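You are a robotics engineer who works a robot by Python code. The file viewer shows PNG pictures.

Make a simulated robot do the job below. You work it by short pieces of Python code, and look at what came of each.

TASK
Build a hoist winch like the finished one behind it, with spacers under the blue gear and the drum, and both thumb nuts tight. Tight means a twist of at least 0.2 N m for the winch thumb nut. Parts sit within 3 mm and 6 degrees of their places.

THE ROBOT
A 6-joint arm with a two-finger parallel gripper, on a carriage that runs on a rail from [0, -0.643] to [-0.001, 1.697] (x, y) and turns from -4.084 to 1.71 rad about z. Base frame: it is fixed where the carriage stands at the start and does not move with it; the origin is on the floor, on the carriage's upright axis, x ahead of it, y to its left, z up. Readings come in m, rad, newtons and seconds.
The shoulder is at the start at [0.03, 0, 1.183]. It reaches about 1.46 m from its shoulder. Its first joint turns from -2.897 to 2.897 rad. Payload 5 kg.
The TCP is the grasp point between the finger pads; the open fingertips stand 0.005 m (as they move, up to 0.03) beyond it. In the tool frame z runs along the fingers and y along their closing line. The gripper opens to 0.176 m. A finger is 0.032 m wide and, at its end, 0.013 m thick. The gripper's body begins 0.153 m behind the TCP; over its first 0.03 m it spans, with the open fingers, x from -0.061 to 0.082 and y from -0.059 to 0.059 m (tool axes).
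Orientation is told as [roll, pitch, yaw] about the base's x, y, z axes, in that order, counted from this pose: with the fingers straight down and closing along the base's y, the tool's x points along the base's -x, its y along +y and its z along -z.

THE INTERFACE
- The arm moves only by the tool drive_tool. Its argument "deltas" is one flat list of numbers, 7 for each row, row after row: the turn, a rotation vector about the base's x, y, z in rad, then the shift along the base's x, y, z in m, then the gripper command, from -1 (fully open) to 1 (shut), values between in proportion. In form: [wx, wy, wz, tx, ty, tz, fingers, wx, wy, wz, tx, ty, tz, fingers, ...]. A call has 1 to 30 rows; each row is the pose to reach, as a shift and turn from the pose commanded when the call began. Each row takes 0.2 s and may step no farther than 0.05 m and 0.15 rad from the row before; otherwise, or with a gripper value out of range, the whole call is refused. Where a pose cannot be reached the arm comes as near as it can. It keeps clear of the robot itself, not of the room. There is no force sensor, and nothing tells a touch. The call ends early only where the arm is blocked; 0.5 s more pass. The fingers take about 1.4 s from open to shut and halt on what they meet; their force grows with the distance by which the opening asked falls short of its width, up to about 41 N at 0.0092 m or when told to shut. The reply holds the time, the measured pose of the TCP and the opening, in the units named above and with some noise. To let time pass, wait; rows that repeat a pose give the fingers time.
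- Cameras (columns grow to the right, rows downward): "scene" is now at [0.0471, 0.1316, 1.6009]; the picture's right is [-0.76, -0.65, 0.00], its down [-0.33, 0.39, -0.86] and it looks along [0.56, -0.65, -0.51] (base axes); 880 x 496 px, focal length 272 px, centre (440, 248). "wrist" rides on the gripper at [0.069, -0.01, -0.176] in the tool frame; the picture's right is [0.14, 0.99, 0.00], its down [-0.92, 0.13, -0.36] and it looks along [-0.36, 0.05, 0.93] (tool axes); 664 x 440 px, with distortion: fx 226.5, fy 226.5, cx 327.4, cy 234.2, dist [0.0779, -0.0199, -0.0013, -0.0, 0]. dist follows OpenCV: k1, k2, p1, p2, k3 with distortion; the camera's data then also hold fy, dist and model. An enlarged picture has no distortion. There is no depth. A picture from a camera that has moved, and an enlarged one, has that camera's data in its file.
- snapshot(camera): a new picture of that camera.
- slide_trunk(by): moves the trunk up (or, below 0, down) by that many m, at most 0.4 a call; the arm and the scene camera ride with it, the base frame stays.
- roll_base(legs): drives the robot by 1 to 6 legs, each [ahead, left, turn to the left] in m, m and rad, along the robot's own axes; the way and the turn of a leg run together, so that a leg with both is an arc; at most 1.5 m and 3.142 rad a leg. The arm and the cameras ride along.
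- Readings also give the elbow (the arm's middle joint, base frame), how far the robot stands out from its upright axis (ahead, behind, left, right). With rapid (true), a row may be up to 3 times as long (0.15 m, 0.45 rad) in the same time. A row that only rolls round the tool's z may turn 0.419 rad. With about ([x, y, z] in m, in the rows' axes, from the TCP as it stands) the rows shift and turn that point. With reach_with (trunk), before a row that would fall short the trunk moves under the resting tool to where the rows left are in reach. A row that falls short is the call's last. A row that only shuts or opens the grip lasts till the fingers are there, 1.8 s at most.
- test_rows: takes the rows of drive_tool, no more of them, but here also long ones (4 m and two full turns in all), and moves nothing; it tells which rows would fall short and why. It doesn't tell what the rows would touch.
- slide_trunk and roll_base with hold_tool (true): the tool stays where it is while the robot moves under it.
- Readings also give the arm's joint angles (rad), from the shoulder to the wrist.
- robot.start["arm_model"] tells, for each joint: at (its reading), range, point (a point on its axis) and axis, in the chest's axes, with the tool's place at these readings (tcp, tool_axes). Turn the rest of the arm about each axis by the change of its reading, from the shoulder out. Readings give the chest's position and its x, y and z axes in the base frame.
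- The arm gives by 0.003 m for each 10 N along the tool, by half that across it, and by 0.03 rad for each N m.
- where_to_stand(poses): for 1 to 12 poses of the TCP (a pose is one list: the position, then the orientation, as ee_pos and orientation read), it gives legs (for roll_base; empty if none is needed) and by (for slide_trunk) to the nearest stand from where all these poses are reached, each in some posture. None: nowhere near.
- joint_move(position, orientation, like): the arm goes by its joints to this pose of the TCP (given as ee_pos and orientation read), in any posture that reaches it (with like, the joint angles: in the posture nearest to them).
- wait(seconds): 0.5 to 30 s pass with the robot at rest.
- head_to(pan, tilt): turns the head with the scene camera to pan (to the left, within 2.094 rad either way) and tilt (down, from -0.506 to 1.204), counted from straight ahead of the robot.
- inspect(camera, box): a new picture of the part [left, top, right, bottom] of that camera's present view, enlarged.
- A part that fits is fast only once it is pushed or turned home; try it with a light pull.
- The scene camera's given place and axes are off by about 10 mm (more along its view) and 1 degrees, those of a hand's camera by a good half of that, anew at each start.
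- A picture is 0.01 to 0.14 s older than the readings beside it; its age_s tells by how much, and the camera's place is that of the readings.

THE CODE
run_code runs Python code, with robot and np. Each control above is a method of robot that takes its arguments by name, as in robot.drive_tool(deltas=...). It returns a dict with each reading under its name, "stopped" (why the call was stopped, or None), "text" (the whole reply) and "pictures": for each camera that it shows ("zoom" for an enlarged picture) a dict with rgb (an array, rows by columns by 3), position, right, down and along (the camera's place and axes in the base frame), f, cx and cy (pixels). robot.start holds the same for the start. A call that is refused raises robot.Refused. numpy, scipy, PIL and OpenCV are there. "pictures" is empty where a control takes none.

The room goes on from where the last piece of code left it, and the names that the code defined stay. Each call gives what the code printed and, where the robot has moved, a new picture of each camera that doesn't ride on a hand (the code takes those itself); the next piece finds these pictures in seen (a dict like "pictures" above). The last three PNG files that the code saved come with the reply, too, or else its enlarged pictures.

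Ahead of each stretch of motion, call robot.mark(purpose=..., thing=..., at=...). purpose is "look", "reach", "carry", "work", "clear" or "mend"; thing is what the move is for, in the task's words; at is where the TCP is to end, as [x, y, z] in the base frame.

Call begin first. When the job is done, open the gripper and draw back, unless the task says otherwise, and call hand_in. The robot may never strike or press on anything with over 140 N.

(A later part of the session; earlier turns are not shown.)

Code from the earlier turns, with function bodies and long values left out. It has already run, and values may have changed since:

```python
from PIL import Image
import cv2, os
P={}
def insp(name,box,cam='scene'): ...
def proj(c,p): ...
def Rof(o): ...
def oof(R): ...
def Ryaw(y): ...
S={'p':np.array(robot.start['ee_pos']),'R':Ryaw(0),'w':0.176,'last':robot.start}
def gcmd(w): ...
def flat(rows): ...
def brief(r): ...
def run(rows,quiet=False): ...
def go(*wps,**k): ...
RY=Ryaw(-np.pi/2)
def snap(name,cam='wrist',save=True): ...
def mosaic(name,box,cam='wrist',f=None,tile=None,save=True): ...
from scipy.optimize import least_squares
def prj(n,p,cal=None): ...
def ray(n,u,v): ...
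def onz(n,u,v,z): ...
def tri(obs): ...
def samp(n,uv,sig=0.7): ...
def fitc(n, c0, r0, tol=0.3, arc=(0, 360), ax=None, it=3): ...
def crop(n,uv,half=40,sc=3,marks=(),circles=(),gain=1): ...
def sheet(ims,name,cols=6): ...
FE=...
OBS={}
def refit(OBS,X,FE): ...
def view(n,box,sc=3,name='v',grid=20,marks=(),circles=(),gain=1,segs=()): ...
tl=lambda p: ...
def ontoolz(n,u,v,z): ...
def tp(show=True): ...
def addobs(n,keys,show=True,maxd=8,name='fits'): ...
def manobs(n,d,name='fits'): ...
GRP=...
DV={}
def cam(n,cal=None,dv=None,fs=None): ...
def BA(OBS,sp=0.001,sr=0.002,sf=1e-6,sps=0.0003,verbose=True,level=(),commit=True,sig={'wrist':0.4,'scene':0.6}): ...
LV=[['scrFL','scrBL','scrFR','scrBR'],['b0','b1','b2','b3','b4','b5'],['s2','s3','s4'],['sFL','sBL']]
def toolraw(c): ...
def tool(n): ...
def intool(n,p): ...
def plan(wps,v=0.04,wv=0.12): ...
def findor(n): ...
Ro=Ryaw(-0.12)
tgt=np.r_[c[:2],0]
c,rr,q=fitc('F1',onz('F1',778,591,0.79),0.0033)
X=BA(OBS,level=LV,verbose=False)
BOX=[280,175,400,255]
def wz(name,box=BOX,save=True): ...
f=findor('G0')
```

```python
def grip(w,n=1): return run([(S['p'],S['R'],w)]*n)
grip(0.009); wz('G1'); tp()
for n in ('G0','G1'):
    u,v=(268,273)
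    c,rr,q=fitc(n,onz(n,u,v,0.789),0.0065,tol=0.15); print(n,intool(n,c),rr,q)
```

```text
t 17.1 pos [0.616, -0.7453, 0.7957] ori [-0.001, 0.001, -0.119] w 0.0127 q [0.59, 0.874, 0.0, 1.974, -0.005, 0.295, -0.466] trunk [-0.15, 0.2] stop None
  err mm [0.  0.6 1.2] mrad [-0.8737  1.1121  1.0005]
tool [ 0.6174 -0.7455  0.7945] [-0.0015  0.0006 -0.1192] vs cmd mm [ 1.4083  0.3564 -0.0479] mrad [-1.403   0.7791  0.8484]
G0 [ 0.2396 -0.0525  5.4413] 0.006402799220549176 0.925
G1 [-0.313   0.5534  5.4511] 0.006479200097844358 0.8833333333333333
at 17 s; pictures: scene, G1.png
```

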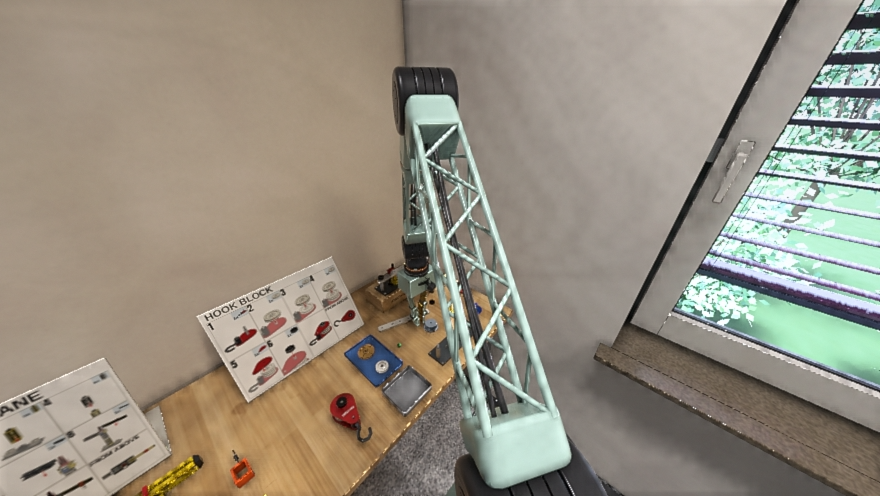

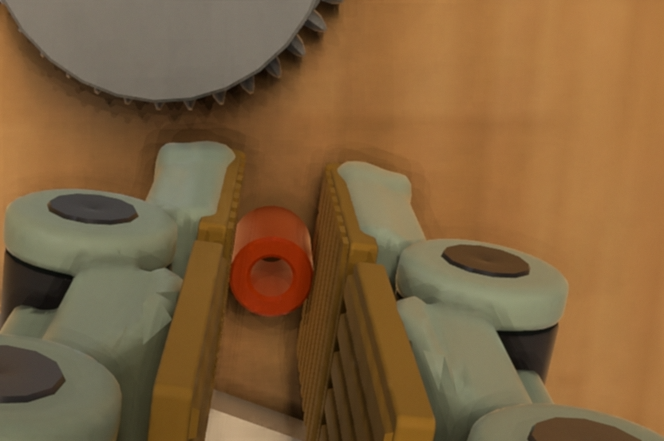

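```python
for k in ('studL','stub','scrFL','scrBL','scrFR','scrBR','gr','drum','yel','blue'): print(k,X[k])
sp=np.cumsum([0]+[np.linalg.norm(X['b%d'%(i+1)]-X['b%d'%i]) for i in range(5)]); print(sp)
ctr=np.mean([X[k] for k in('scrFL','scrBL','scrFR','scrBR')],0); ax=(X['scrFR']+X['scrBR']-X['scrFL']-X['scrBL']); ax[2]=0; ax/=np.linalg.norm(ax); print(ctr,ax)
PIN=[ctr+ax*(s-sp[-1]/2) for s in sp]; print(np.array(PIN))
robot.mark(purpose='carry',thing='orange spacer',at=[float(PIN[4][0]),float(PIN[4][1]),0.803])
go(([0.616,-0.7459,0.825],Ro,None,0.02),([0.59,-0.76,0.875],Ryaw(-0.4),None),([0.52,-0.80,0.895],Ryaw(-1.1),None),([PIN[4][0],PIN[4][1],0.882],RY,None,0.025),wv=0.145); tp()
mosaic('H1',[230,110,440,345]); mosaic('Hs1',[400,290,480,360],'scene');
```

```text
studL [ 0.4516 -0.6769  0.8456]
stub [ 0.4521 -0.7207  0.7954]
scrFL [ 0.4219 -0.6668  0.7802]
scrBL [ 0.482  -0.6667  0.7802]
scrFR [ 0.4219 -0.8789  0.7802]
scrBR [ 0.482  -0.879   0.7802]
gr [ 0.5929 -0.6168  0.7798]
drum [ 0.5658 -0.7612  0.7989]
yel [ 0.5599 -0.8739  0.8169]
blue [ 0.49   -0.962   0.8077]
[0.     0.044  0.0755 0.1115 0.1475 0.1919]
[ 0.4519 -0.7729  0.7802] [-0. -1.  0.]
[[ 0.4519 -0.6769  0.7802]
 [ 0.4519 -0.7209  0.7802]
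 [ 0.4519 -0.7524  0.7802]
 [ 0.4519 -0.7884  0.7802]
 [ 0.4519 -0.8244  0.7802]
 [ 0.4519 -0.8688  0.7802]]
t 20.2 pos [0.4519, -0.8265, 0.8843] ori [0.003, 0.0, -1.574] w 0.0127 q [0.843, 0.698, 0.0, 2.145, 0.007, 0.297, 0.723] trunk [-0.15, 0.2] stop None
  err mm [-0.0394 -2.0586  2.3   ] mrad [-0.0048 -3.     -3.2037]
tool [ 0.4522 -0.8254  0.8831] [ 0.0026  0.0018 -1.5717] vs cmd mm [ 0.2697 -0.9656  1.1075] mrad [ 1.8169 -2.6295 -0.951 ]
H1 12 (1388, 1418, 3)
Hs1 1 (495, 879, 3)
at 20 s; pictures: scene, H1.png, Hs1.png
```

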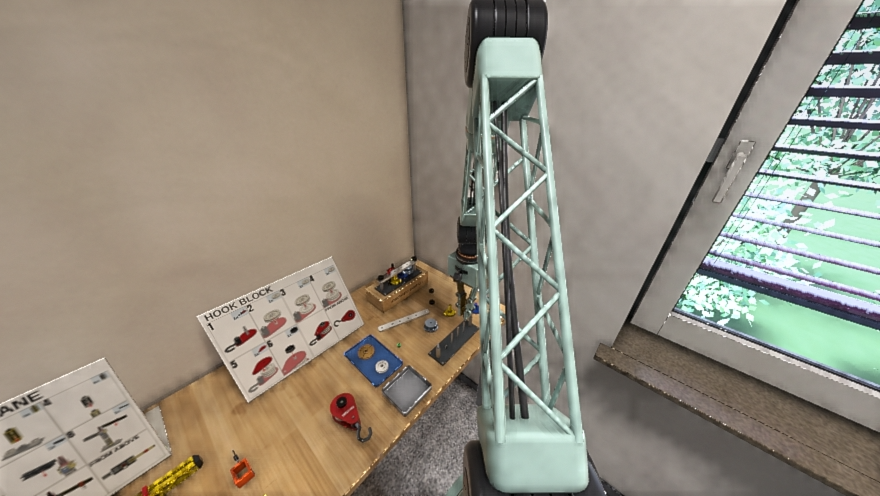

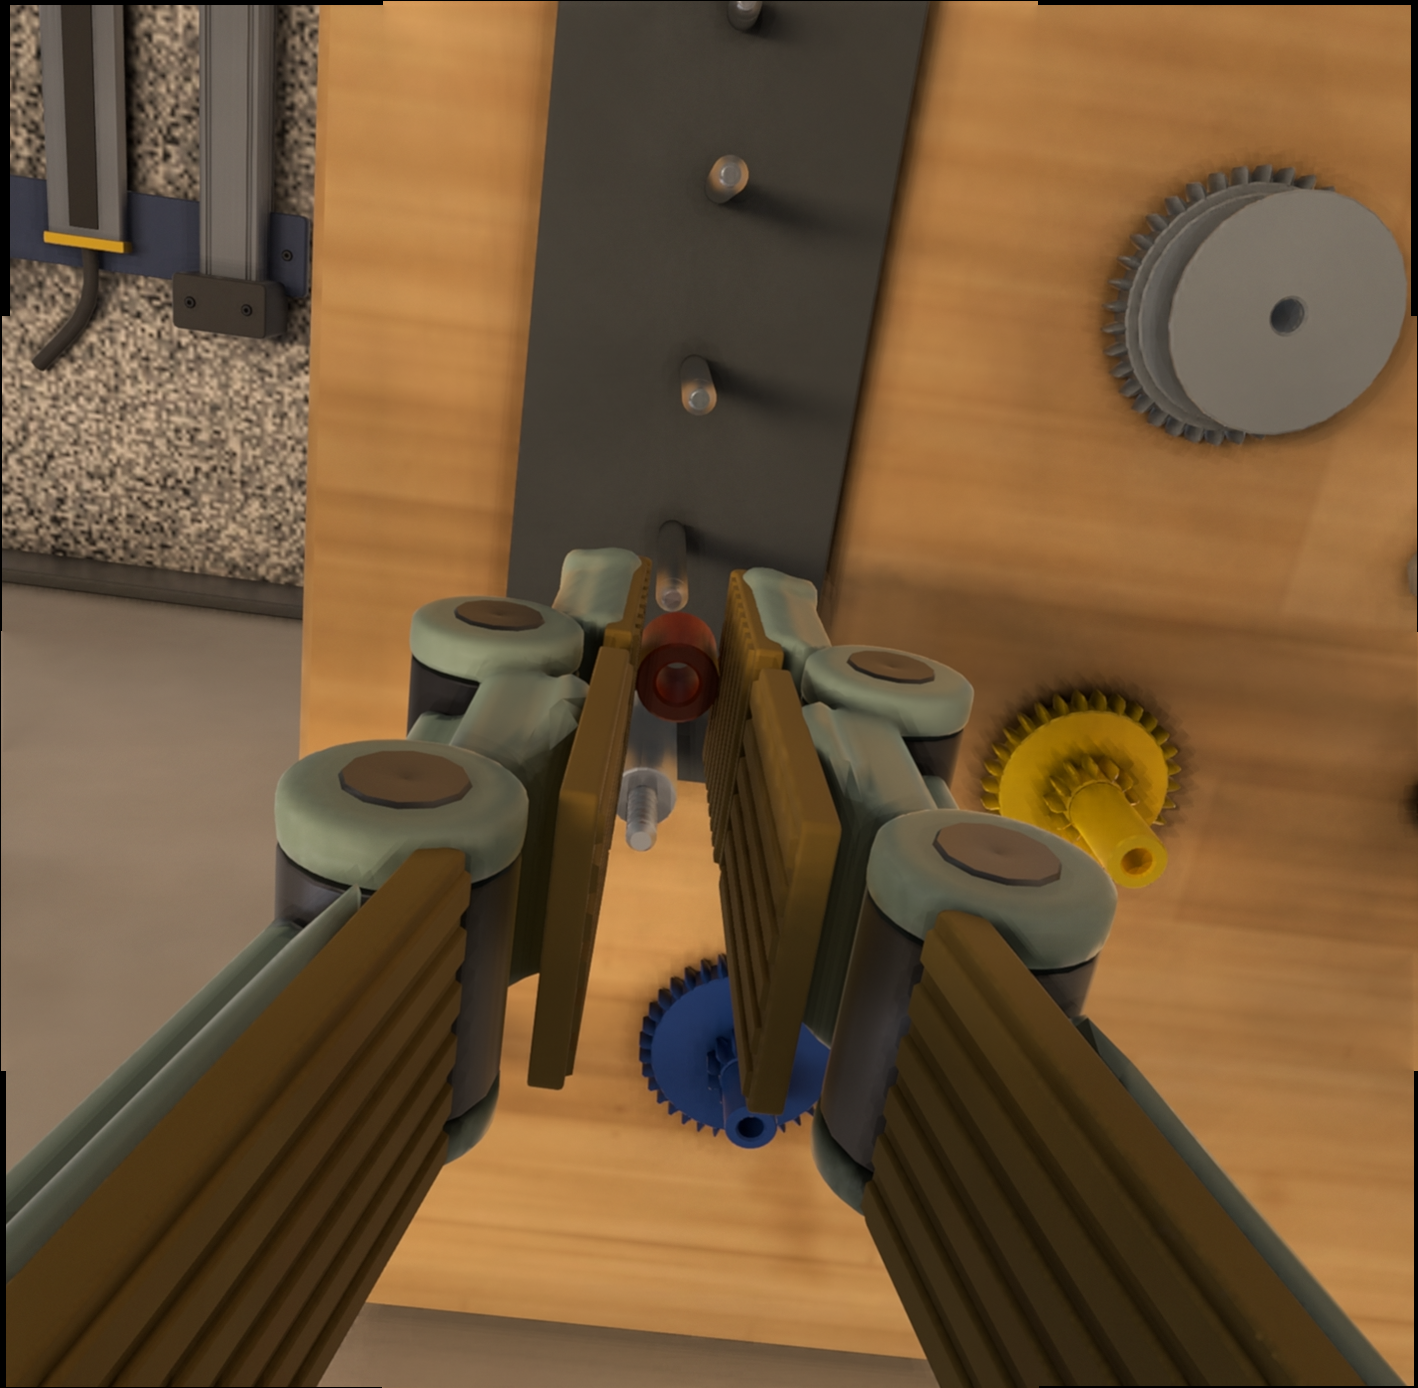

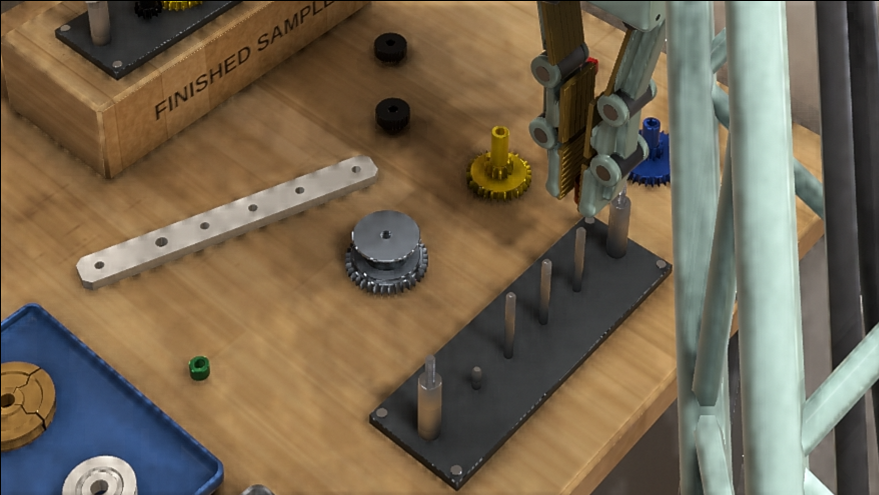

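```python
GRP['Hs1']='Bs'; GRP['H1']='H'; GRP['H2']='H'
mosaic('H2',[280,10,420,130],save=False)
for k,i,z in (('ax1',2,.834),('ax2',3,.834),('ax3',4,.834),('studR',5,.8456)): X[k]=np.r_[PIN[i][:2],z]; FE[k]=(z,.0018,[])
FE['stub']=(0,.0016,[]); FE['studL']=(0,.002,[]); FE['studR']=(0,.002,[])
ims=[crop('H1',prj('H1',X[k]),30,5,marks=[X[k]],gain=1.3) for k in('stub','ax1','ax2','ax3','studR')]+[crop('H2',prj('H2',X[k]),30,5,marks=[X[k]],gain=1.3) for k in('studL','scrFL','scrBL','stub')]+[crop('Hs1',prj('Hs1',X[k]),15,10,marks=[X[k]],gain=1.3) for k in('studL','stub','ax1','ax2','ax3')]+[crop('sb',prj('sb',X[k]),15,10,marks=[X[k]],gain=1.3) for k in('studL','ax1','ax3','studR')]
sheet(ims,'fits',5); view('H1',[590,500,790,740],5,'v1',gain=1.8);
print([prj('H1',X[k]) for k in('stub','ax1','ax2','ax3','studR')])
```

```text
H2 4 (715, 1020, 3)
[array([750.0645,   1.9228]), array([732.5069, 178.2978]), array([701.2025, 400.9786]), array([673.4224, 598.5895]), array([641.8303, 839.5797])]
at 20 s; pictures: fits.png, v1.png
```

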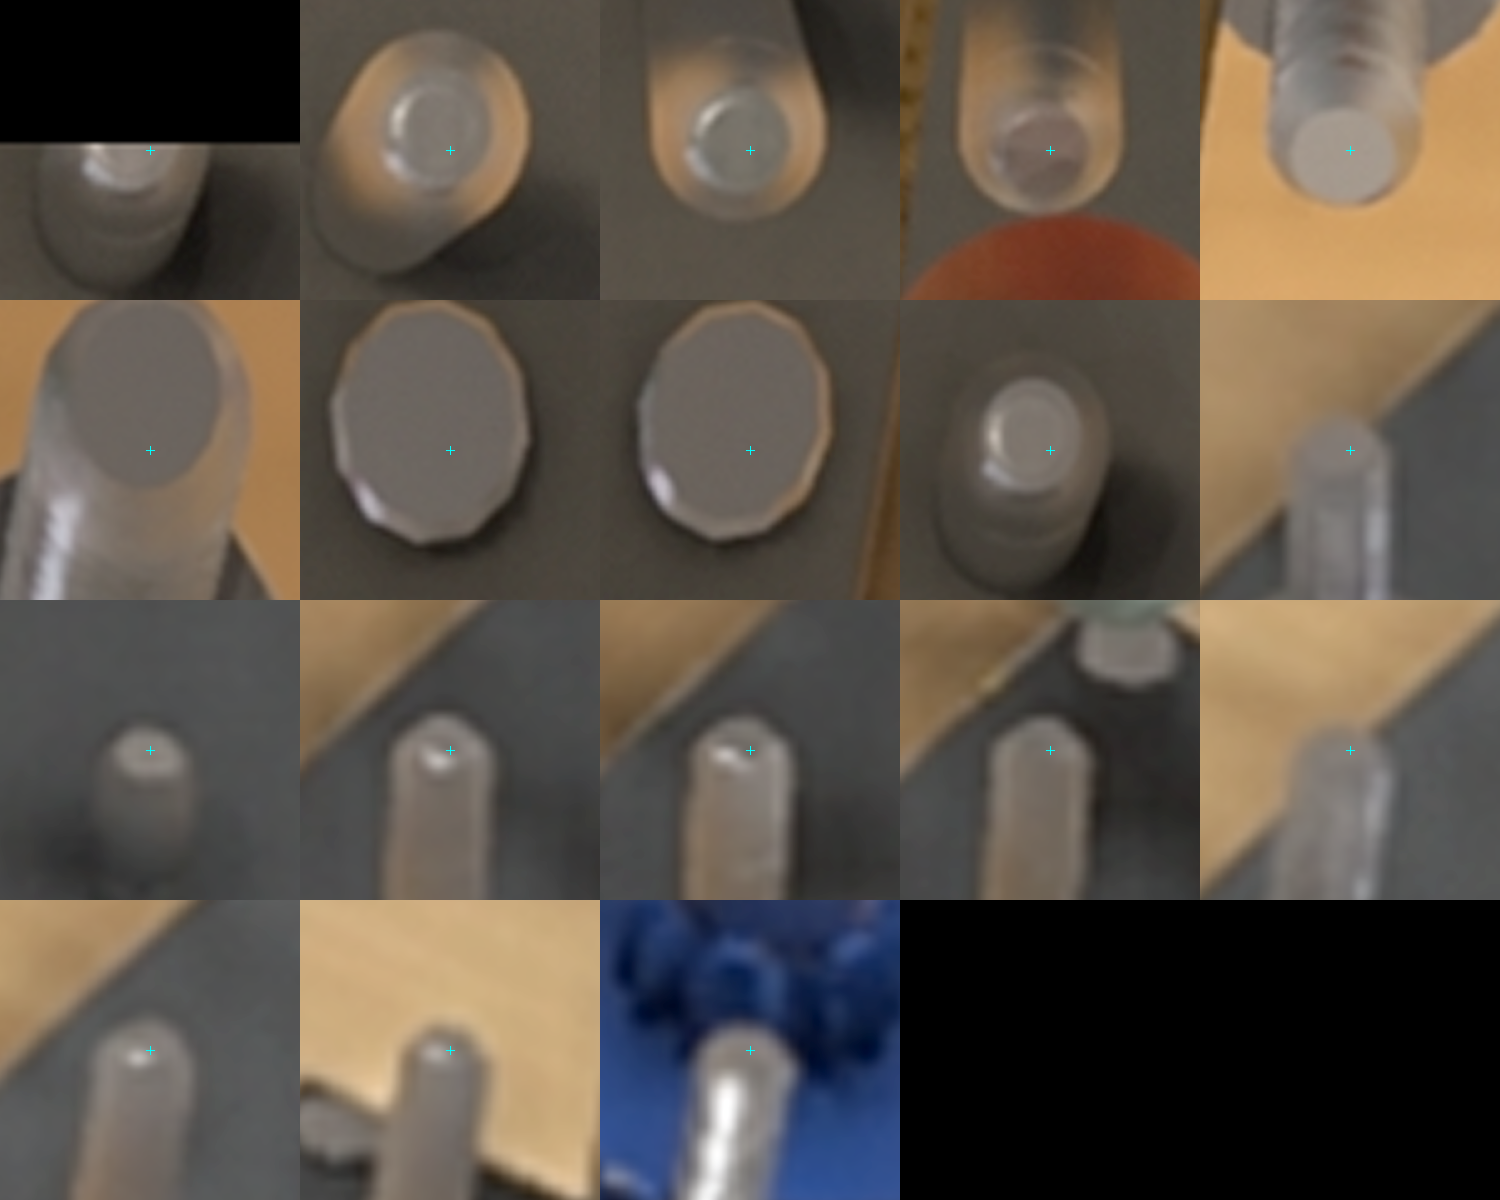

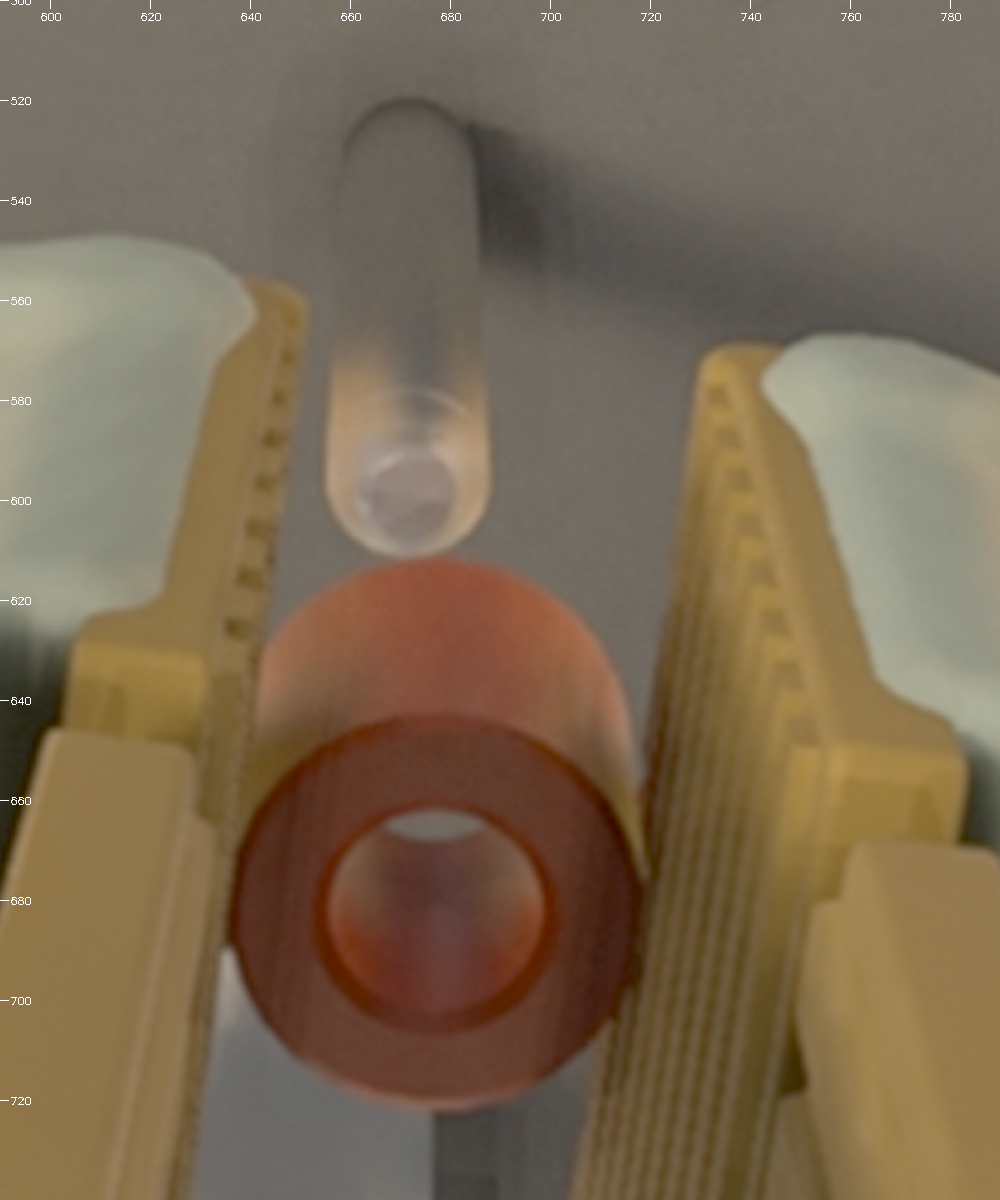

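```python
def rel(n,k,du,dv,s): 
    uv=prj(n,X[k])+np.array([du,dv])/s; OBS[k]=[o for o in OBS.get(k,[]) if o[0]!=n]+[(n,uv[0],uv[1])]
for a in [('H1','ax1',-12,-22,5),('H1','ax2',-10,-10,5),('H1','ax3',-6,4,5),('H1','studR',-7,6,5),('H2','studL',-7,-60,5),('H2','scrFL',-19,-30,5),('H2','scrBL',-13,-33,5),('H2','stub',-19,-16,5),
 ('Hs1','studL',-11,-10,10),('Hs1','stub',-4,2,10),('Hs1','ax1',-9,-12,10),('Hs1','ax2',-8,-10,10),('Hs1','ax3',-8,-12,10),('sb','studL',-11,-5,10),('sb','ax1',-4,-12,10),('sb','ax3',-7,-6,10),('sb','studR',-6,-4,10)]: rel(*a)
manobs('H1',{'drum':(1288,315),'yel':(1136,859),'blue':(750,1127)},'fits2')
LV+= [['ax1','ax2','ax3'],['studL','studR']]
X=BA(OBS,level=LV,verbose=False)
for k in ('studL','stub','ax1','ax2','ax3','studR','scrFL','scrBR'): print(k,X[k],[(n,round(float(np.linalg.norm(prj(n,X[k])-[u,v])),1)) for n,u,v in OBS[k]])
pt,Rt=tool('H1'); print('tool',pt,oof(Rt),'cmd',S['p'])
for zt in (0.0045,0.0055,0.0065):
    c,rr,q=fitc('H1',onz('H1',677,682,pt[2]-zt),0.0065,tol=0.12); print(intool('H1',c),rr,q,'top-axle',(c-X['ax3'])*1e3)
    c2,rr,q=fitc('H1',c-[0,0,0.018],0.0065,tol=0.12,arc=(30,150)); print('   bottom',intool('H1',c2),rr,q)
view('H1',[590,500,790,740],5,'v1',gain=1.8,circles=[(c,.0065),(c-[0,0,.018],.0065),(c-[0,0,.018],.0033)]);
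```

```text
wrist [-3.6944 -7.9821  0.8312  0.2611  6.4505  3.5418] sd [1.3419 1.416  1.8541 0.7268 2.0399 4.9139]
scene [-12.2093  -6.261  -13.5209  -3.7839  -0.9844 -21.841 ] f [-0. -0.] [0. 0.] rms 0.42470056607639006 cost 31.338796816053986
   A [-0.7647 -0.3414 -0.0897  0.5196  0.0442  0.1738]
   As [-0.0374 -0.0426  0.0315  0.0012  0.0147  0.0462]
   B [ 0.1494 -0.289   0.757   0.6485 -0.7026  0.4857]
   Bs [ 0.0384  0.0468 -0.0278 -0.0038 -0.0094 -0.0422]
   C [ 0.6344  1.2969  0.6035 -0.3716  0.4748 -1.1311]
   D1 [ 1.4342  0.3084 -0.4939  0.2259 -0.4201 -0.2363]
   Eall [-2.0817 -1.9036 -0.8456 -1.0804  0.5643  1.0203]
   F1 [-0.0817  0.8207  1.3576 -0.4501  0.0847  0.1617]
   H [-0.9286 -0.2217 -1.4433  0.4515 -0.1192 -0.5605]
studL [ 0.4518 -0.6767  0.8462] [('C1', 0.0), ('Bs1', 1.1), ('Cs1', 0.9), ('H2', 0.1), ('Hs1', 0.6), ('sb', 0.4)]
stub [ 0.452  -0.7207  0.7951] [('C1', 0.5), ('B1', 1.0), ('Bs1', 0.2), ('D1', 0.2), ('H2', 0.1), ('Hs1', 0.5)]
ax1 [ 0.452  -0.7523  0.8349] [('H1', 0.1), ('Hs1', 0.6), ('sb', 0.3)]
ax2 [ 0.452  -0.7883  0.8349] [('H1', 0.0), ('Hs1', 0.4)]
ax3 [ 0.4522 -0.8245  0.8349] [('H1', 0.1), ('Hs1', 0.5), ('sb', 0.8)]
studR [ 0.4521 -0.8688  0.8461] [('H1', 0.0), ('sb', 0.5)]
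scrFL [ 0.4219 -0.6667  0.7802] [('sb', 0.5), ('w1', 0.3), ('B1', 0.3), ('Bs1', 0.3), ('C1', 0.2), ('D1', 0.1), ('Eall', 0.3), ('H2', 0.1)]
scrBR [ 0.482  -0.8789  0.7802] [('B1', 0.4), ('C1', 0.3), ('Eall', 0.2)]
tool [ 0.4526 -0.8257  0.8826] [ 0.0029  0.0009 -1.5732] cmd [ 0.4519 -0.8244  0.882 ]
[0.0808 0.478  4.5015] 0.006378619983791735 1.0 top-axle [ 0.9225 -1.0748 43.2104]
   bottom [-0.3152  0.4537 22.5011] 0.006469759416978716 1.0
[-0.264   0.5256  5.5013] 0.006413994637142775 1.0 top-axle [ 0.9722 -1.4188 42.2104]
   bottom [-0.6328  0.4975 23.501 ] 0.006504218530632552 1.0
[-0.6087  0.5735  6.5011] 0.006449480157736169 1.0 top-axle [ 1.0221 -1.7628 41.2104]
   bottom [-0.9463  0.5411 24.5008] 0.0065351332562948805 1.0
at 20 s; pictures: fits2.png, v1.png
```

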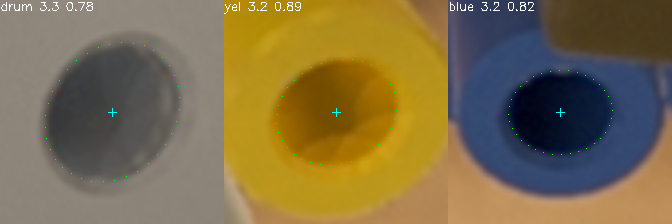

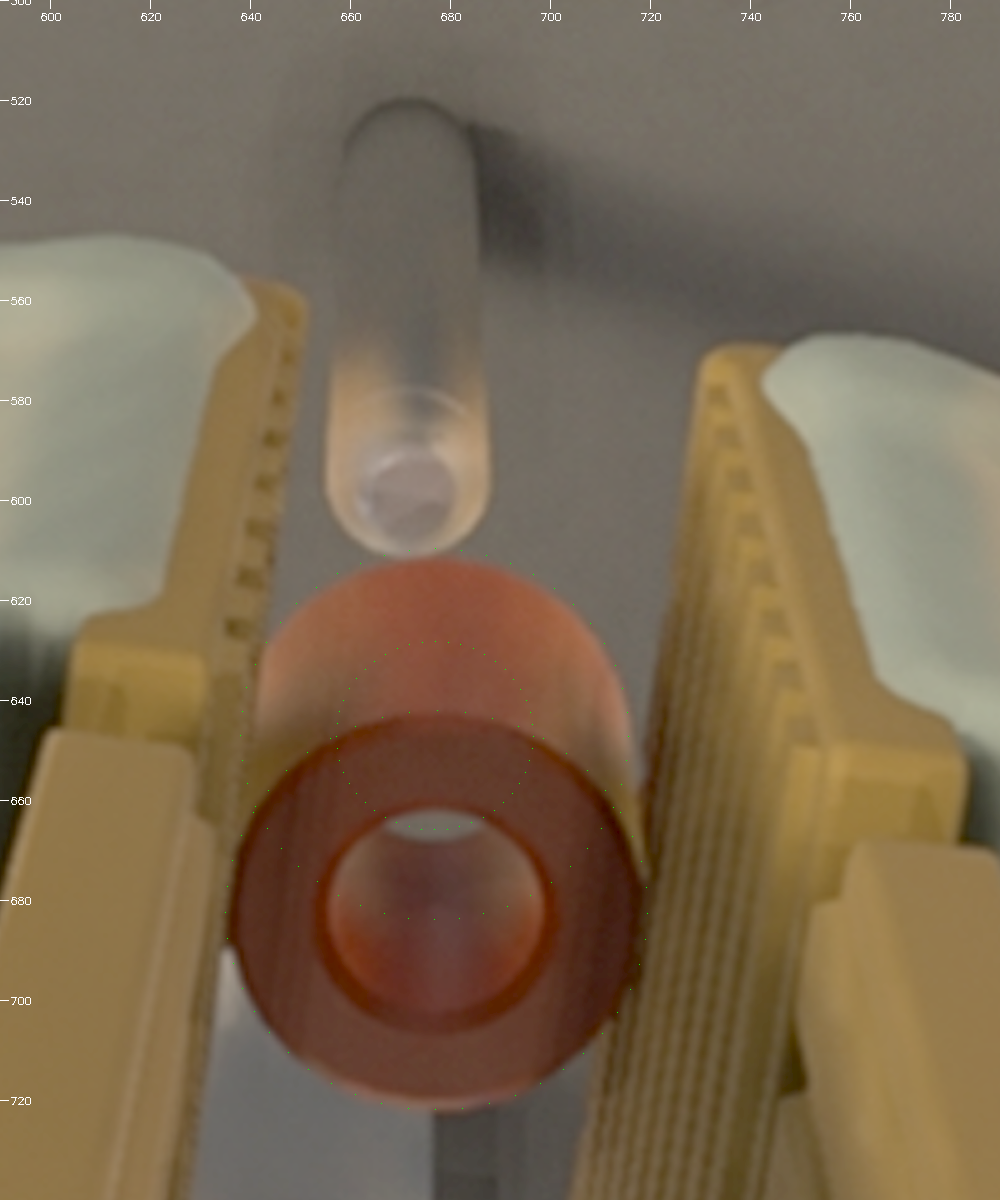

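```python
def hough(n,c0,r,rng=0.003,arc=(0,360),step=0.00025):
    th=np.radians(np.linspace(arc[0],arc[1],48,endpoint=False)); D=np.stack([np.cos(th),np.sin(th),0*th],1)
    g=np.arange(-rng,rng+1e-9,step); G=np.stack(list(np.meshgrid(g,g,indexing='ij'))+[np.zeros((len(g),len(g)))],-1).reshape(-1,3)
    C=np.array(c0)+G; d=0.00035
    I1=samp(n,prj(n,C[:,None]+D[None]*(r+d))); I0=samp(n,prj(n,C[:,None]+D[None]*(r-d)))
    s=np.sqrt(np.linalg.norm(I1-I0,axis=-1)).mean(1); i=s.argmax(); return C[i],s[i]
for k in ('gr','drum','yel','blue','b0','b2','b3','b4','b5','scrFL','scrBL','scrFR','scrBR'): FE[k]=(0,.0033,[])
FE['b1']=(0,.0043,[])
def zoomat(name,p,cam_='wrist',size=None,grp=None):
    # enlarged picture centred on world point p
    z0=robot.snapshot(camera=cam_)['pictures'][cam_]; z0['cam']=cam_
    o,R,f,cx,cy=cam(z0); q=(np.array(p)-o)@R; x,y=q[0]/q[2],q[1]/q[2]
    if cam_=='wrist':
        k1,k2,p1,p2,_=z0['dist']; r2=x*x+y*y; s=1+k1*r2+k2*r2*r2; x,y=x*s+2*p1*x*y,y*s+p1*(r2+2*y*y)
    W,H=(664,440) if cam_=='wrist' else (880,496); w,h=size or ((114,76) if cam_=='wrist' else (146,82))
    u,v=cx+f*x,cy+f*y
    if not(8<u<W-8 and 8<v<H-8) or q[2]<0: return None
    x0=int(np.clip(u-w/2,0,W-w)); y0=int(np.clip(v-h/2,0,H-h))
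    z=robot.inspect(camera=cam_,box=[x0,y0,x0+w,y0+h])['pictures']['zoom']; z['cam']=cam_; P[name]=z; GRP[name]=grp or ('Bs' if cam_=='scene' else name); return z
def pnp(g,obs,sp=0.001,sr=0.002):
    def res(x):
        dv=dict(DV); dv[g]=x; out=[]
        for n,k,u,v in obs:
            o,R,f,cx,cy=cam(n,None,dv); q=(X[k]-o)@R; s=0.5*f/1250; out+=[(cx+f*q[0]/q[2]-u)/s,(cy+f*q[1]/q[2]-v)/s]
        return np.r_[out,x[:3]/sr,x[3:]/sp]
    s=least_squares(res,np.zeros(6),loss='cauchy',f_scale=2.5,x_scale=1e-3); DV[g]=s.x
    return [(o[1],round(float(np.hypot(*s.fun[2*i:2*i+2]))/2,1)) for i,o in enumerate(obs)]
def loc(g,keys,show=True,rng=0.0025):
    DV.pop(g,None); obs=[]; ims=[]
    for k in keys:
        n=g+'_'+k
        if zoomat(n,X[k],grp=g) is None: continue
        c,sc=hough(n,X[k],FE[k][1],rng); c,rr,q=fitc(n,c,FE[k][1],tol=0.2); uv=prj(n,c)
        ok=q>0.5 and abs(rr/FE[k][1]-1)<0.15
        if ok: obs.append((n,k,*uv))
        im=crop(n,uv,32,3,marks=[c],circles=[(c,rr)],gain=1.3); cv2.putText(im,f'{k} {rr*1e3:.1f} {q:.2f} {"" if ok else "X"}',(0,10),0,.4,(255,255,255)); ims.append(im)
    e=pnp(g,obs); wz(g,save=False); GRP[g]=g; pt,Rt=tool(g)
    print('loc',g,e,'dv',DV[g]*1e3); print('  tool',pt,oof(Rt),'tool-cmd',(pt-S['p'])*1e3)
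    if show: sheet(ims,'fits',8)
    return pt,Rt
held=np.array([-0.0006,0.0005,0.0235])
go((S['p']+[-0.001,0.0015,-0.012],RY,None,0.012),(S['p']+[-0.001,0.0015,-0.0205],RY,None,0.005))
pt,Rt=loc('I',['scrFL','scrBL','studL','ax1','ax2','studR','drum','yel','blue'])
print('bottom-tip',(pt+Rt@held-X['ax3'])*1e3)
view('I',[150,120,400,400],3,'v1',gain=1.8,marks=[X['ax3']]);
```

```text
t 21.6 pos [0.4515, -0.8247, 0.8622] ori [0.0, 0.003, -1.569] w 0.0127 q [0.843, 0.728, 0.0, 2.149, 0.014, 0.265, 0.714] trunk [-0.15, 0.2] stop None
  err mm [ 0.5606 -1.7586  0.7   ] mrad [3.     0.0027 1.7963]
loc I [('scrFL', 0.2), ('scrBL', 0.1), ('ax1', 0.5), ('ax2', 0.3), ('studR', 0.3), ('drum', 0.3), ('yel', 0.3), ('blue', 0.3)] dv [-2.4558  2.8335 -0.8985  2.563   0.3947 -1.1734]
  tool [ 0.4523 -0.824   0.8619] [-0.0027 -0.0005 -1.5691] tool-cmd [ 1.3776 -1.0586  0.4326]
bottom-tip [ 0.5749 -0.0688  3.5357]
at 22 s; pictures: scene, fits.png, v1.png
```

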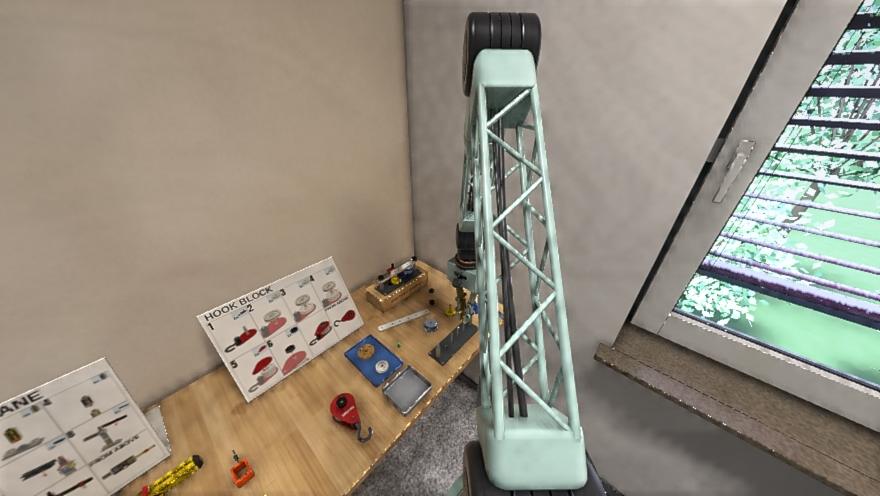

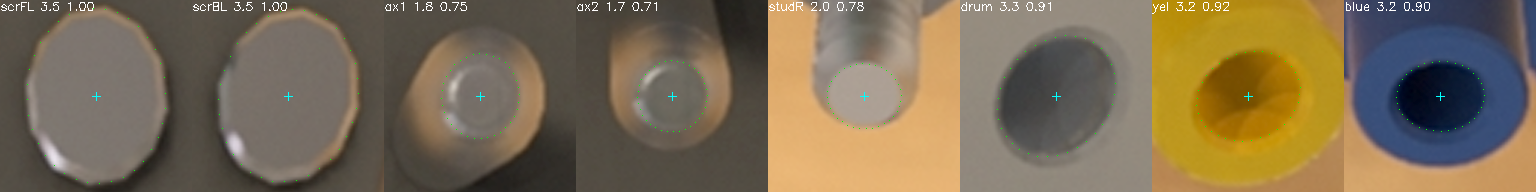

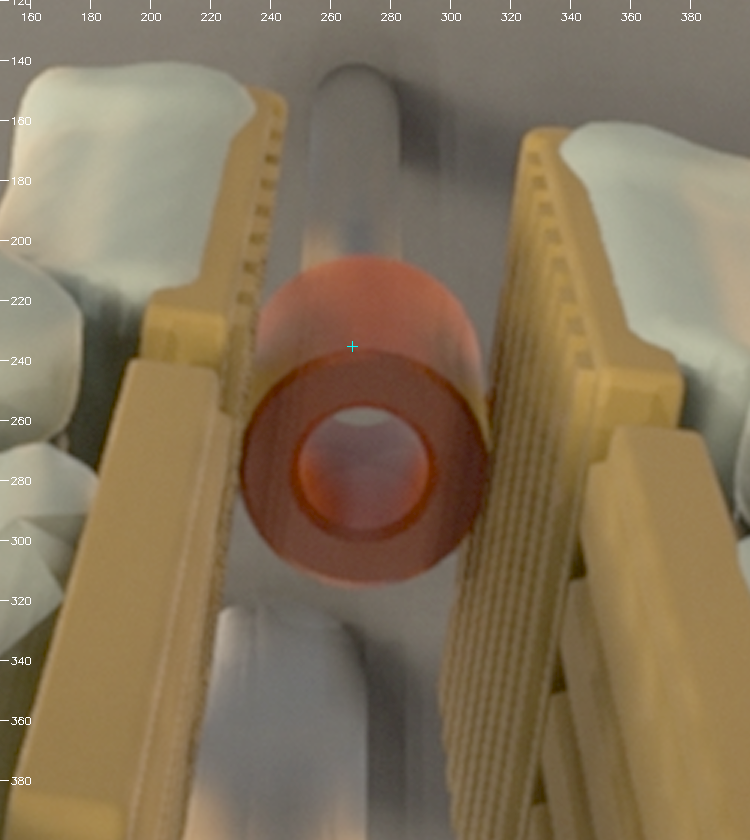

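```python
p0=S['p']+[-0.0005,0,0]
go(([p0[0],p0[1],0.852],RY,None,0.004),([p0[0],p0[1],0.834],RY,None,0.009)); tp()
wz('J'); view('J',[150,120,400,400],3,'v1',gain=1.8);
```

```text
t 23.1 pos [0.4502, -0.8242, 0.8357] ori [0.006, 0.0, -1.569] w 0.0127 q [0.845, 0.768, 0.0, 2.154, 0.023, 0.216, 0.703] trunk [-0.15, 0.2] stop None
  err mm [-0.2394 -1.2586  1.7   ] mrad [ 0.0054 -6.      1.7963]
tool [ 0.4502 -0.8245  0.8366] [ 0.0042  0.0014 -1.5676] vs cmd mm [-0.2707 -1.5928  2.5501] mrad [ 1.4312 -4.171   3.2059]
at 23 s; pictures: scene, J.png, v1.png
```

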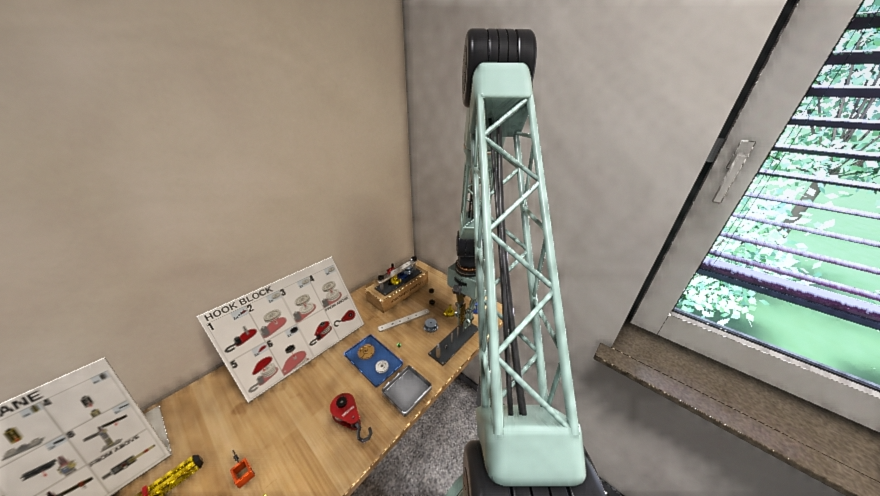

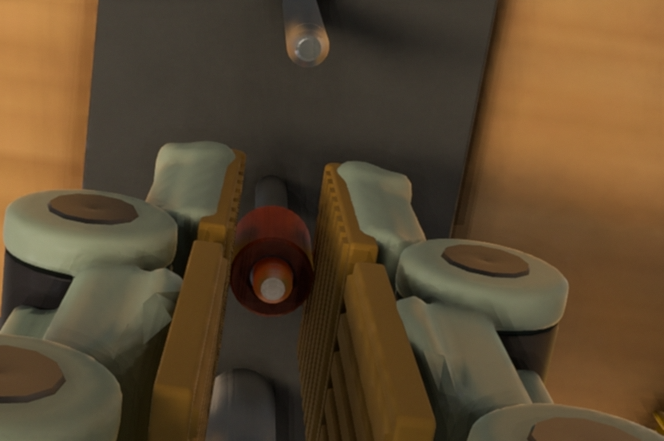

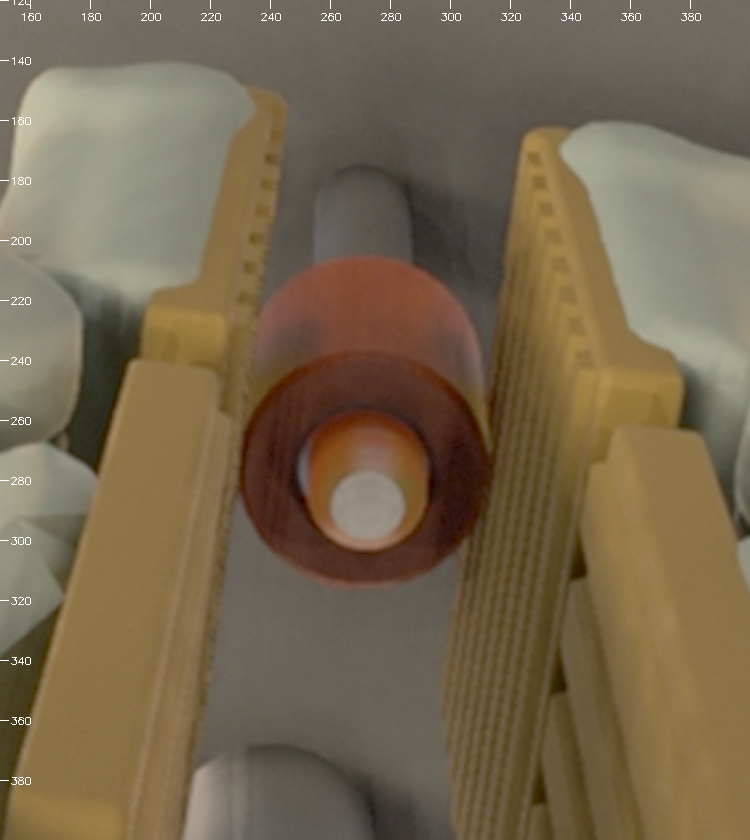

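```python
p0=S['p']+[0.0008,0,0]
go(([p0[0],p0[1],0.812],RY,None,0.011),([p0[0],p0[1],0.8025],RY,None,0.005)); tp()
wz('J1',save=False)
robot.mark(purpose='clear',thing='orange spacer',at=[float(p0[0]),float(p0[1]),0.88])
grip(0.026); wz('J2',save=False)
sheet([view(n,[150,120,400,400],3,None,gain=1.8) for n in('J1','J2')],'v1')
```

```text
t 24.5 pos [0.4513, -0.8232, 0.8041] ori [0.002, 0.0, -1.568] w 0.0127 q [0.841, 0.822, 0.0, 2.147, 0.016, 0.175, 0.712] trunk [-0.15, 0.2] stop None
  err mm [ 0.0606 -0.2586  1.6   ] mrad [ 0.0028 -2.      2.7963]
tool [ 0.4525 -0.8227  0.8039] [-0.0011  0.0006 -1.5688] vs cmd mm [1.223  0.2527 1.3544] mrad [0.6288 1.0622 2.0107]
t 25.3 pos [0.4516, -0.8235, 0.8033] ori [0.002, 0.0, -1.568] w 0.0263 q [0.84, 0.822, 0.0, 2.147, 0.012, 0.175, 0.717] trunk [-0.15, 0.2] stop None
  err mm [ 0.3606 -0.5586  0.8   ] mrad [ 0.0028 -2.      2.7963]
at 25 s; pictures: scene, v1.png
```

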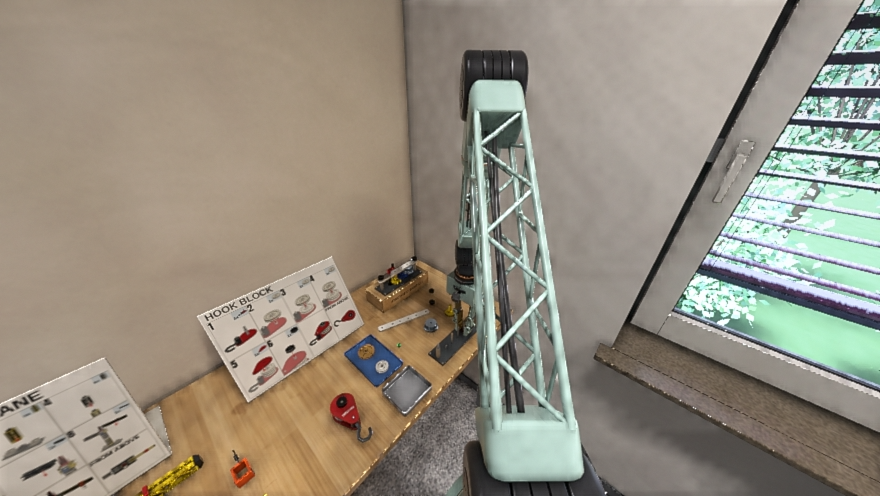

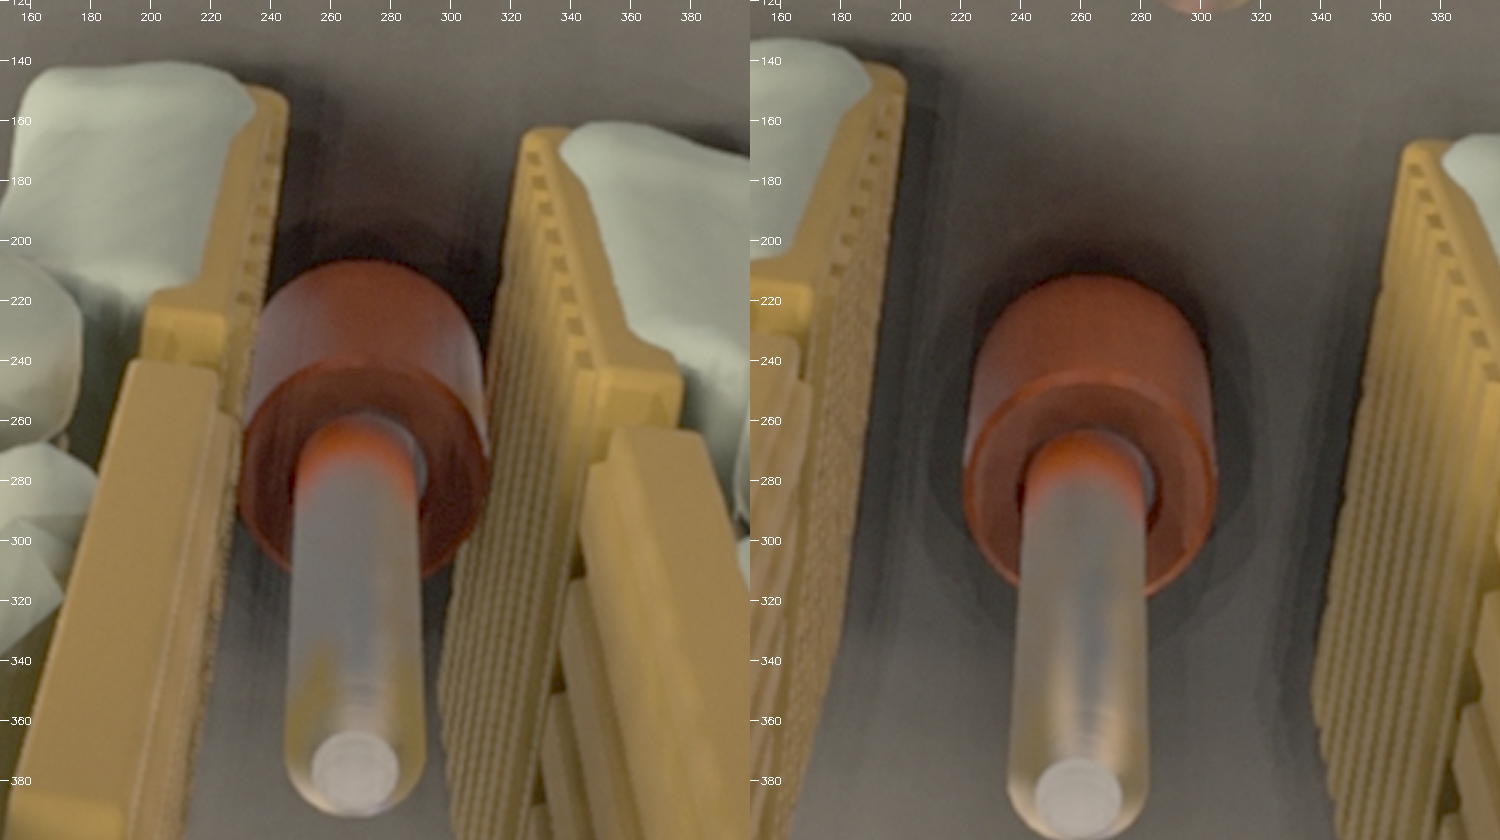

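```python
PC=np.array([-0.0006,0.0005,0.])  # pad centre in the tool frame
ZT=0.7708; ZP=0.7788
go(([p0[0]-0.0008,p0[1],0.835],RY,None,0.02),([p0[0]-0.0008,p0[1],0.868],RY,None,0.035)) if False else None
g=X['gr']-RY@PC
rows=plan([([p0[0]-0.0008,p0[1],0.835],RY,None,0.02),([p0[0]-0.0008,p0[1],0.87],RY,None,0.035),([0.48,-0.79,0.885],RY,None,0.045),([g[0]-0.012,g[1]-0.018,0.86],RY,None,0.045),([g[0],g[1],0.835],RY,None,0.035),([g[0],g[1],0.812],RY,None,0.012)])
run(rows[:3],quiet=True) if False else None
robot.mark(purpose='reach',thing='green spacer',at=[float(g[0]),float(g[1]),0.791])
run(rows)
pt,Rt=loc('K',['scrFL','scrBL','studL','gr','b0','b1','b2','b3','drum'])
print('green in tool',intool('K',X['gr'])); Image.fromarray(P['K']['rgb']).save('K.png')
```

```text
t 28.4 pos [0.5961, -0.6167, 0.814] ori [0.001, 0.0, -1.568] w 0.0263 q [0.438, 0.801, 0.0, 2.164, 0.01, 0.176, 1.122] trunk [-0.15, 0.2] stop None
  err mm [ 3.7725 -0.4812  2.    ] mrad [ 0.0014 -1.      2.7963]
loc K [('scrFL', 0.3), ('scrBL', 1.7), ('studL', 0.7), ('gr', 1.5), ('b0', 3.9), ('b1', 14.4), ('b2', 0.7), ('b3', 10.9), ('drum', 0.9)] dv [ 1.1985 -5.9385  1.3097 -1.1057 -0.7296 -0.2387]
  tool [ 0.5956 -0.6167  0.8148] [ 0.0043  0.0025 -1.5678] tool-cmd [ 3.3186 -0.457   2.8377]
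green in tool [-0.2231 -2.9687 35.0961]
at 28 s; pictures: scene, fits.png, K.png
```

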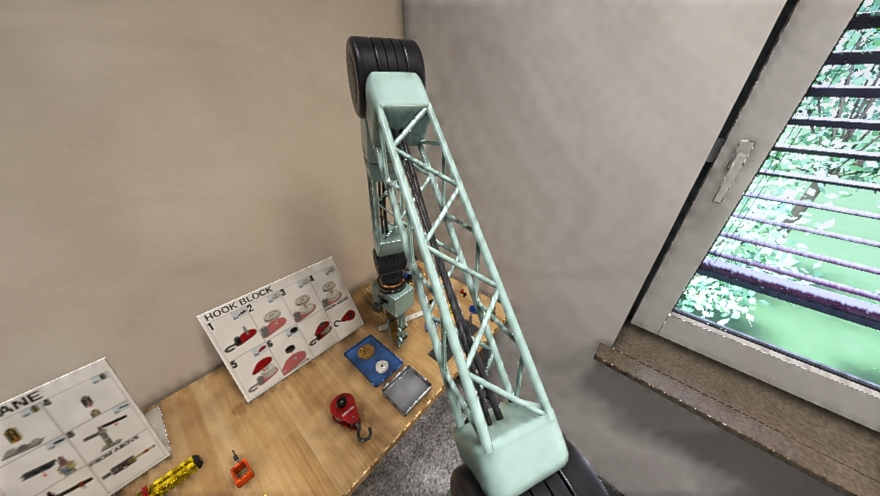

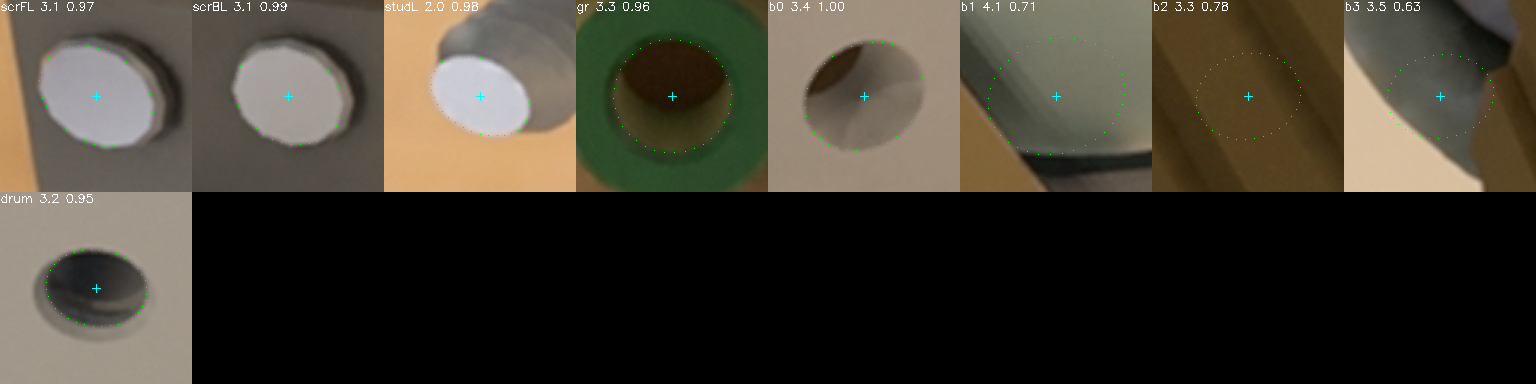

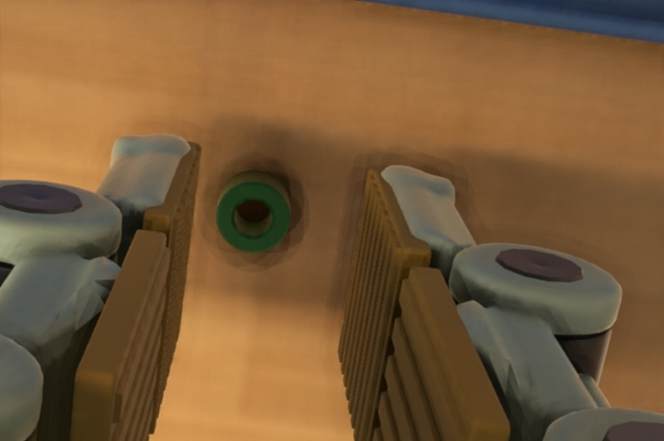

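```python
def loc(g,keys,show=True,rng=0.0025,smin=4.2):
    DV.pop(g,None); obs=[]; ims=[]
    for k in keys:
        n=g+'_'+k
        if zoomat(n,X[k],grp=g) is None: continue
        c,sc=hough(n,X[k],FE[k][1],rng); c,rr,q=fitc(n,c,FE[k][1],tol=0.2); uv=prj(n,c)
        ok=q>0.5 and abs(rr/FE[k][1]-1)<0.15 and sc>smin
        if ok: obs.append((n,k,*uv))
        im=crop(n,uv,32,3,marks=[c],circles=[(c,rr)],gain=1.3); cv2.putText(im,f'{k} {rr*1e3:.1f} {q:.2f} s{sc:.1f} {"" if ok else "X"}',(0,10),0,.4,(255,255,255)); ims.append(im)
    e=pnp(g,obs); wz(g,save=False); GRP[g]=g; pt,Rt=tool(g)
    print('loc',g,e,'dv',DV[g]*1e3); print('  tool',pt,oof(Rt),'tool-cmd',(pt-S['p'])*1e3)
    if show: sheet(ims,'fits',8)
    return pt,Rt
pt,Rt=loc('K',['scrFL','scrBL','studL','gr','b0','drum'],smin=3)
print('green in tool',intool('K',X['gr']), intool('K',onz('K_gr',*prj('K_gr',fitc('K_gr',X['gr'],0.0065,tol=.15)[0]),X['gr'][2])))
```

```text
loc K [('scrFL', 1.0), ('scrBL', 2.2), ('studL', 1.0), ('gr', 0.4), ('b0', 0.3), ('drum', 0.3)] dv [ 0.2054 -2.9665  0.368  -0.5712 -0.7685 -0.873 ]
  tool [ 0.5956 -0.6169  0.8142] [ 0.0013  0.0015 -1.5688] tool-cmd [ 3.2729 -0.6785  2.2387]
green in tool [ 0.0311 -2.8173 34.5063] [ 0.1445 -2.7504 34.5066]
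at 28 s; pictures: fits.png
```

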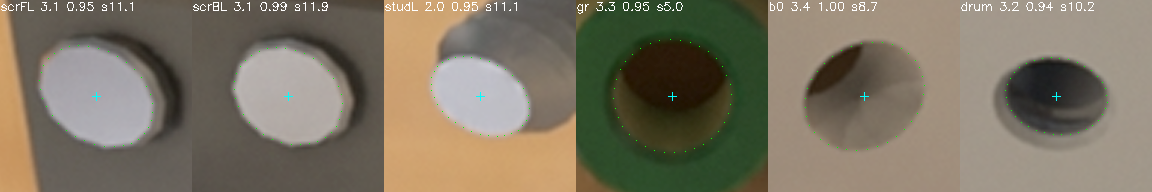

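```python
p0=S['p']+[-0.0033,0.0006,0]
go((p0+[0,0,-0.012],RY,None,0.012),(p0+[0,0,-0.0232],RY,None,0.006))
pt,Rt=loc('L',['scrFL','studL','gr','b0','drum'],smin=3,show=False); gi=intool('L',X['gr']); print(gi)
if abs(gi[1]-0.5)<2 and 9.5<gi[2]<13:
    grip(0.009); wz('L1'); DV['L1']=DV['L']
    c,rr,q=fitc('L1',X['gr'],0.0065,tol=0.2); print(intool('L1',c),rr,q)
```

```text
t 29.6 pos [0.5903, -0.6159, 0.7893] ori [0.002, 0.0, -1.568] w 0.0263 q [0.44, 0.841, 0.0, 2.173, 0.019, 0.129, 1.11] trunk [-0.15, 0.2] stop None
  err mm [ 1.2725 -0.2812  0.5   ] mrad [ 0.0028 -2.      2.7963]
loc L [('scrFL', 2.1), ('studL', 0.7), ('gr', 0.4), ('b0', 0.3), ('drum', 0.3)] dv [ 0.6777 -0.5557  1.3007 -0.7006 -0.8021  1.9505]
  tool [ 0.59   -0.616   0.7904] [ 0.0021  0.0026 -1.5689] tool-cmd [ 0.975  -0.4279  1.6037]
[-0.8051  2.8011 10.6787]
at 30 s; pictures: scene, 265_zoom.png, 267_zoom.png, 268_zoom.png
```

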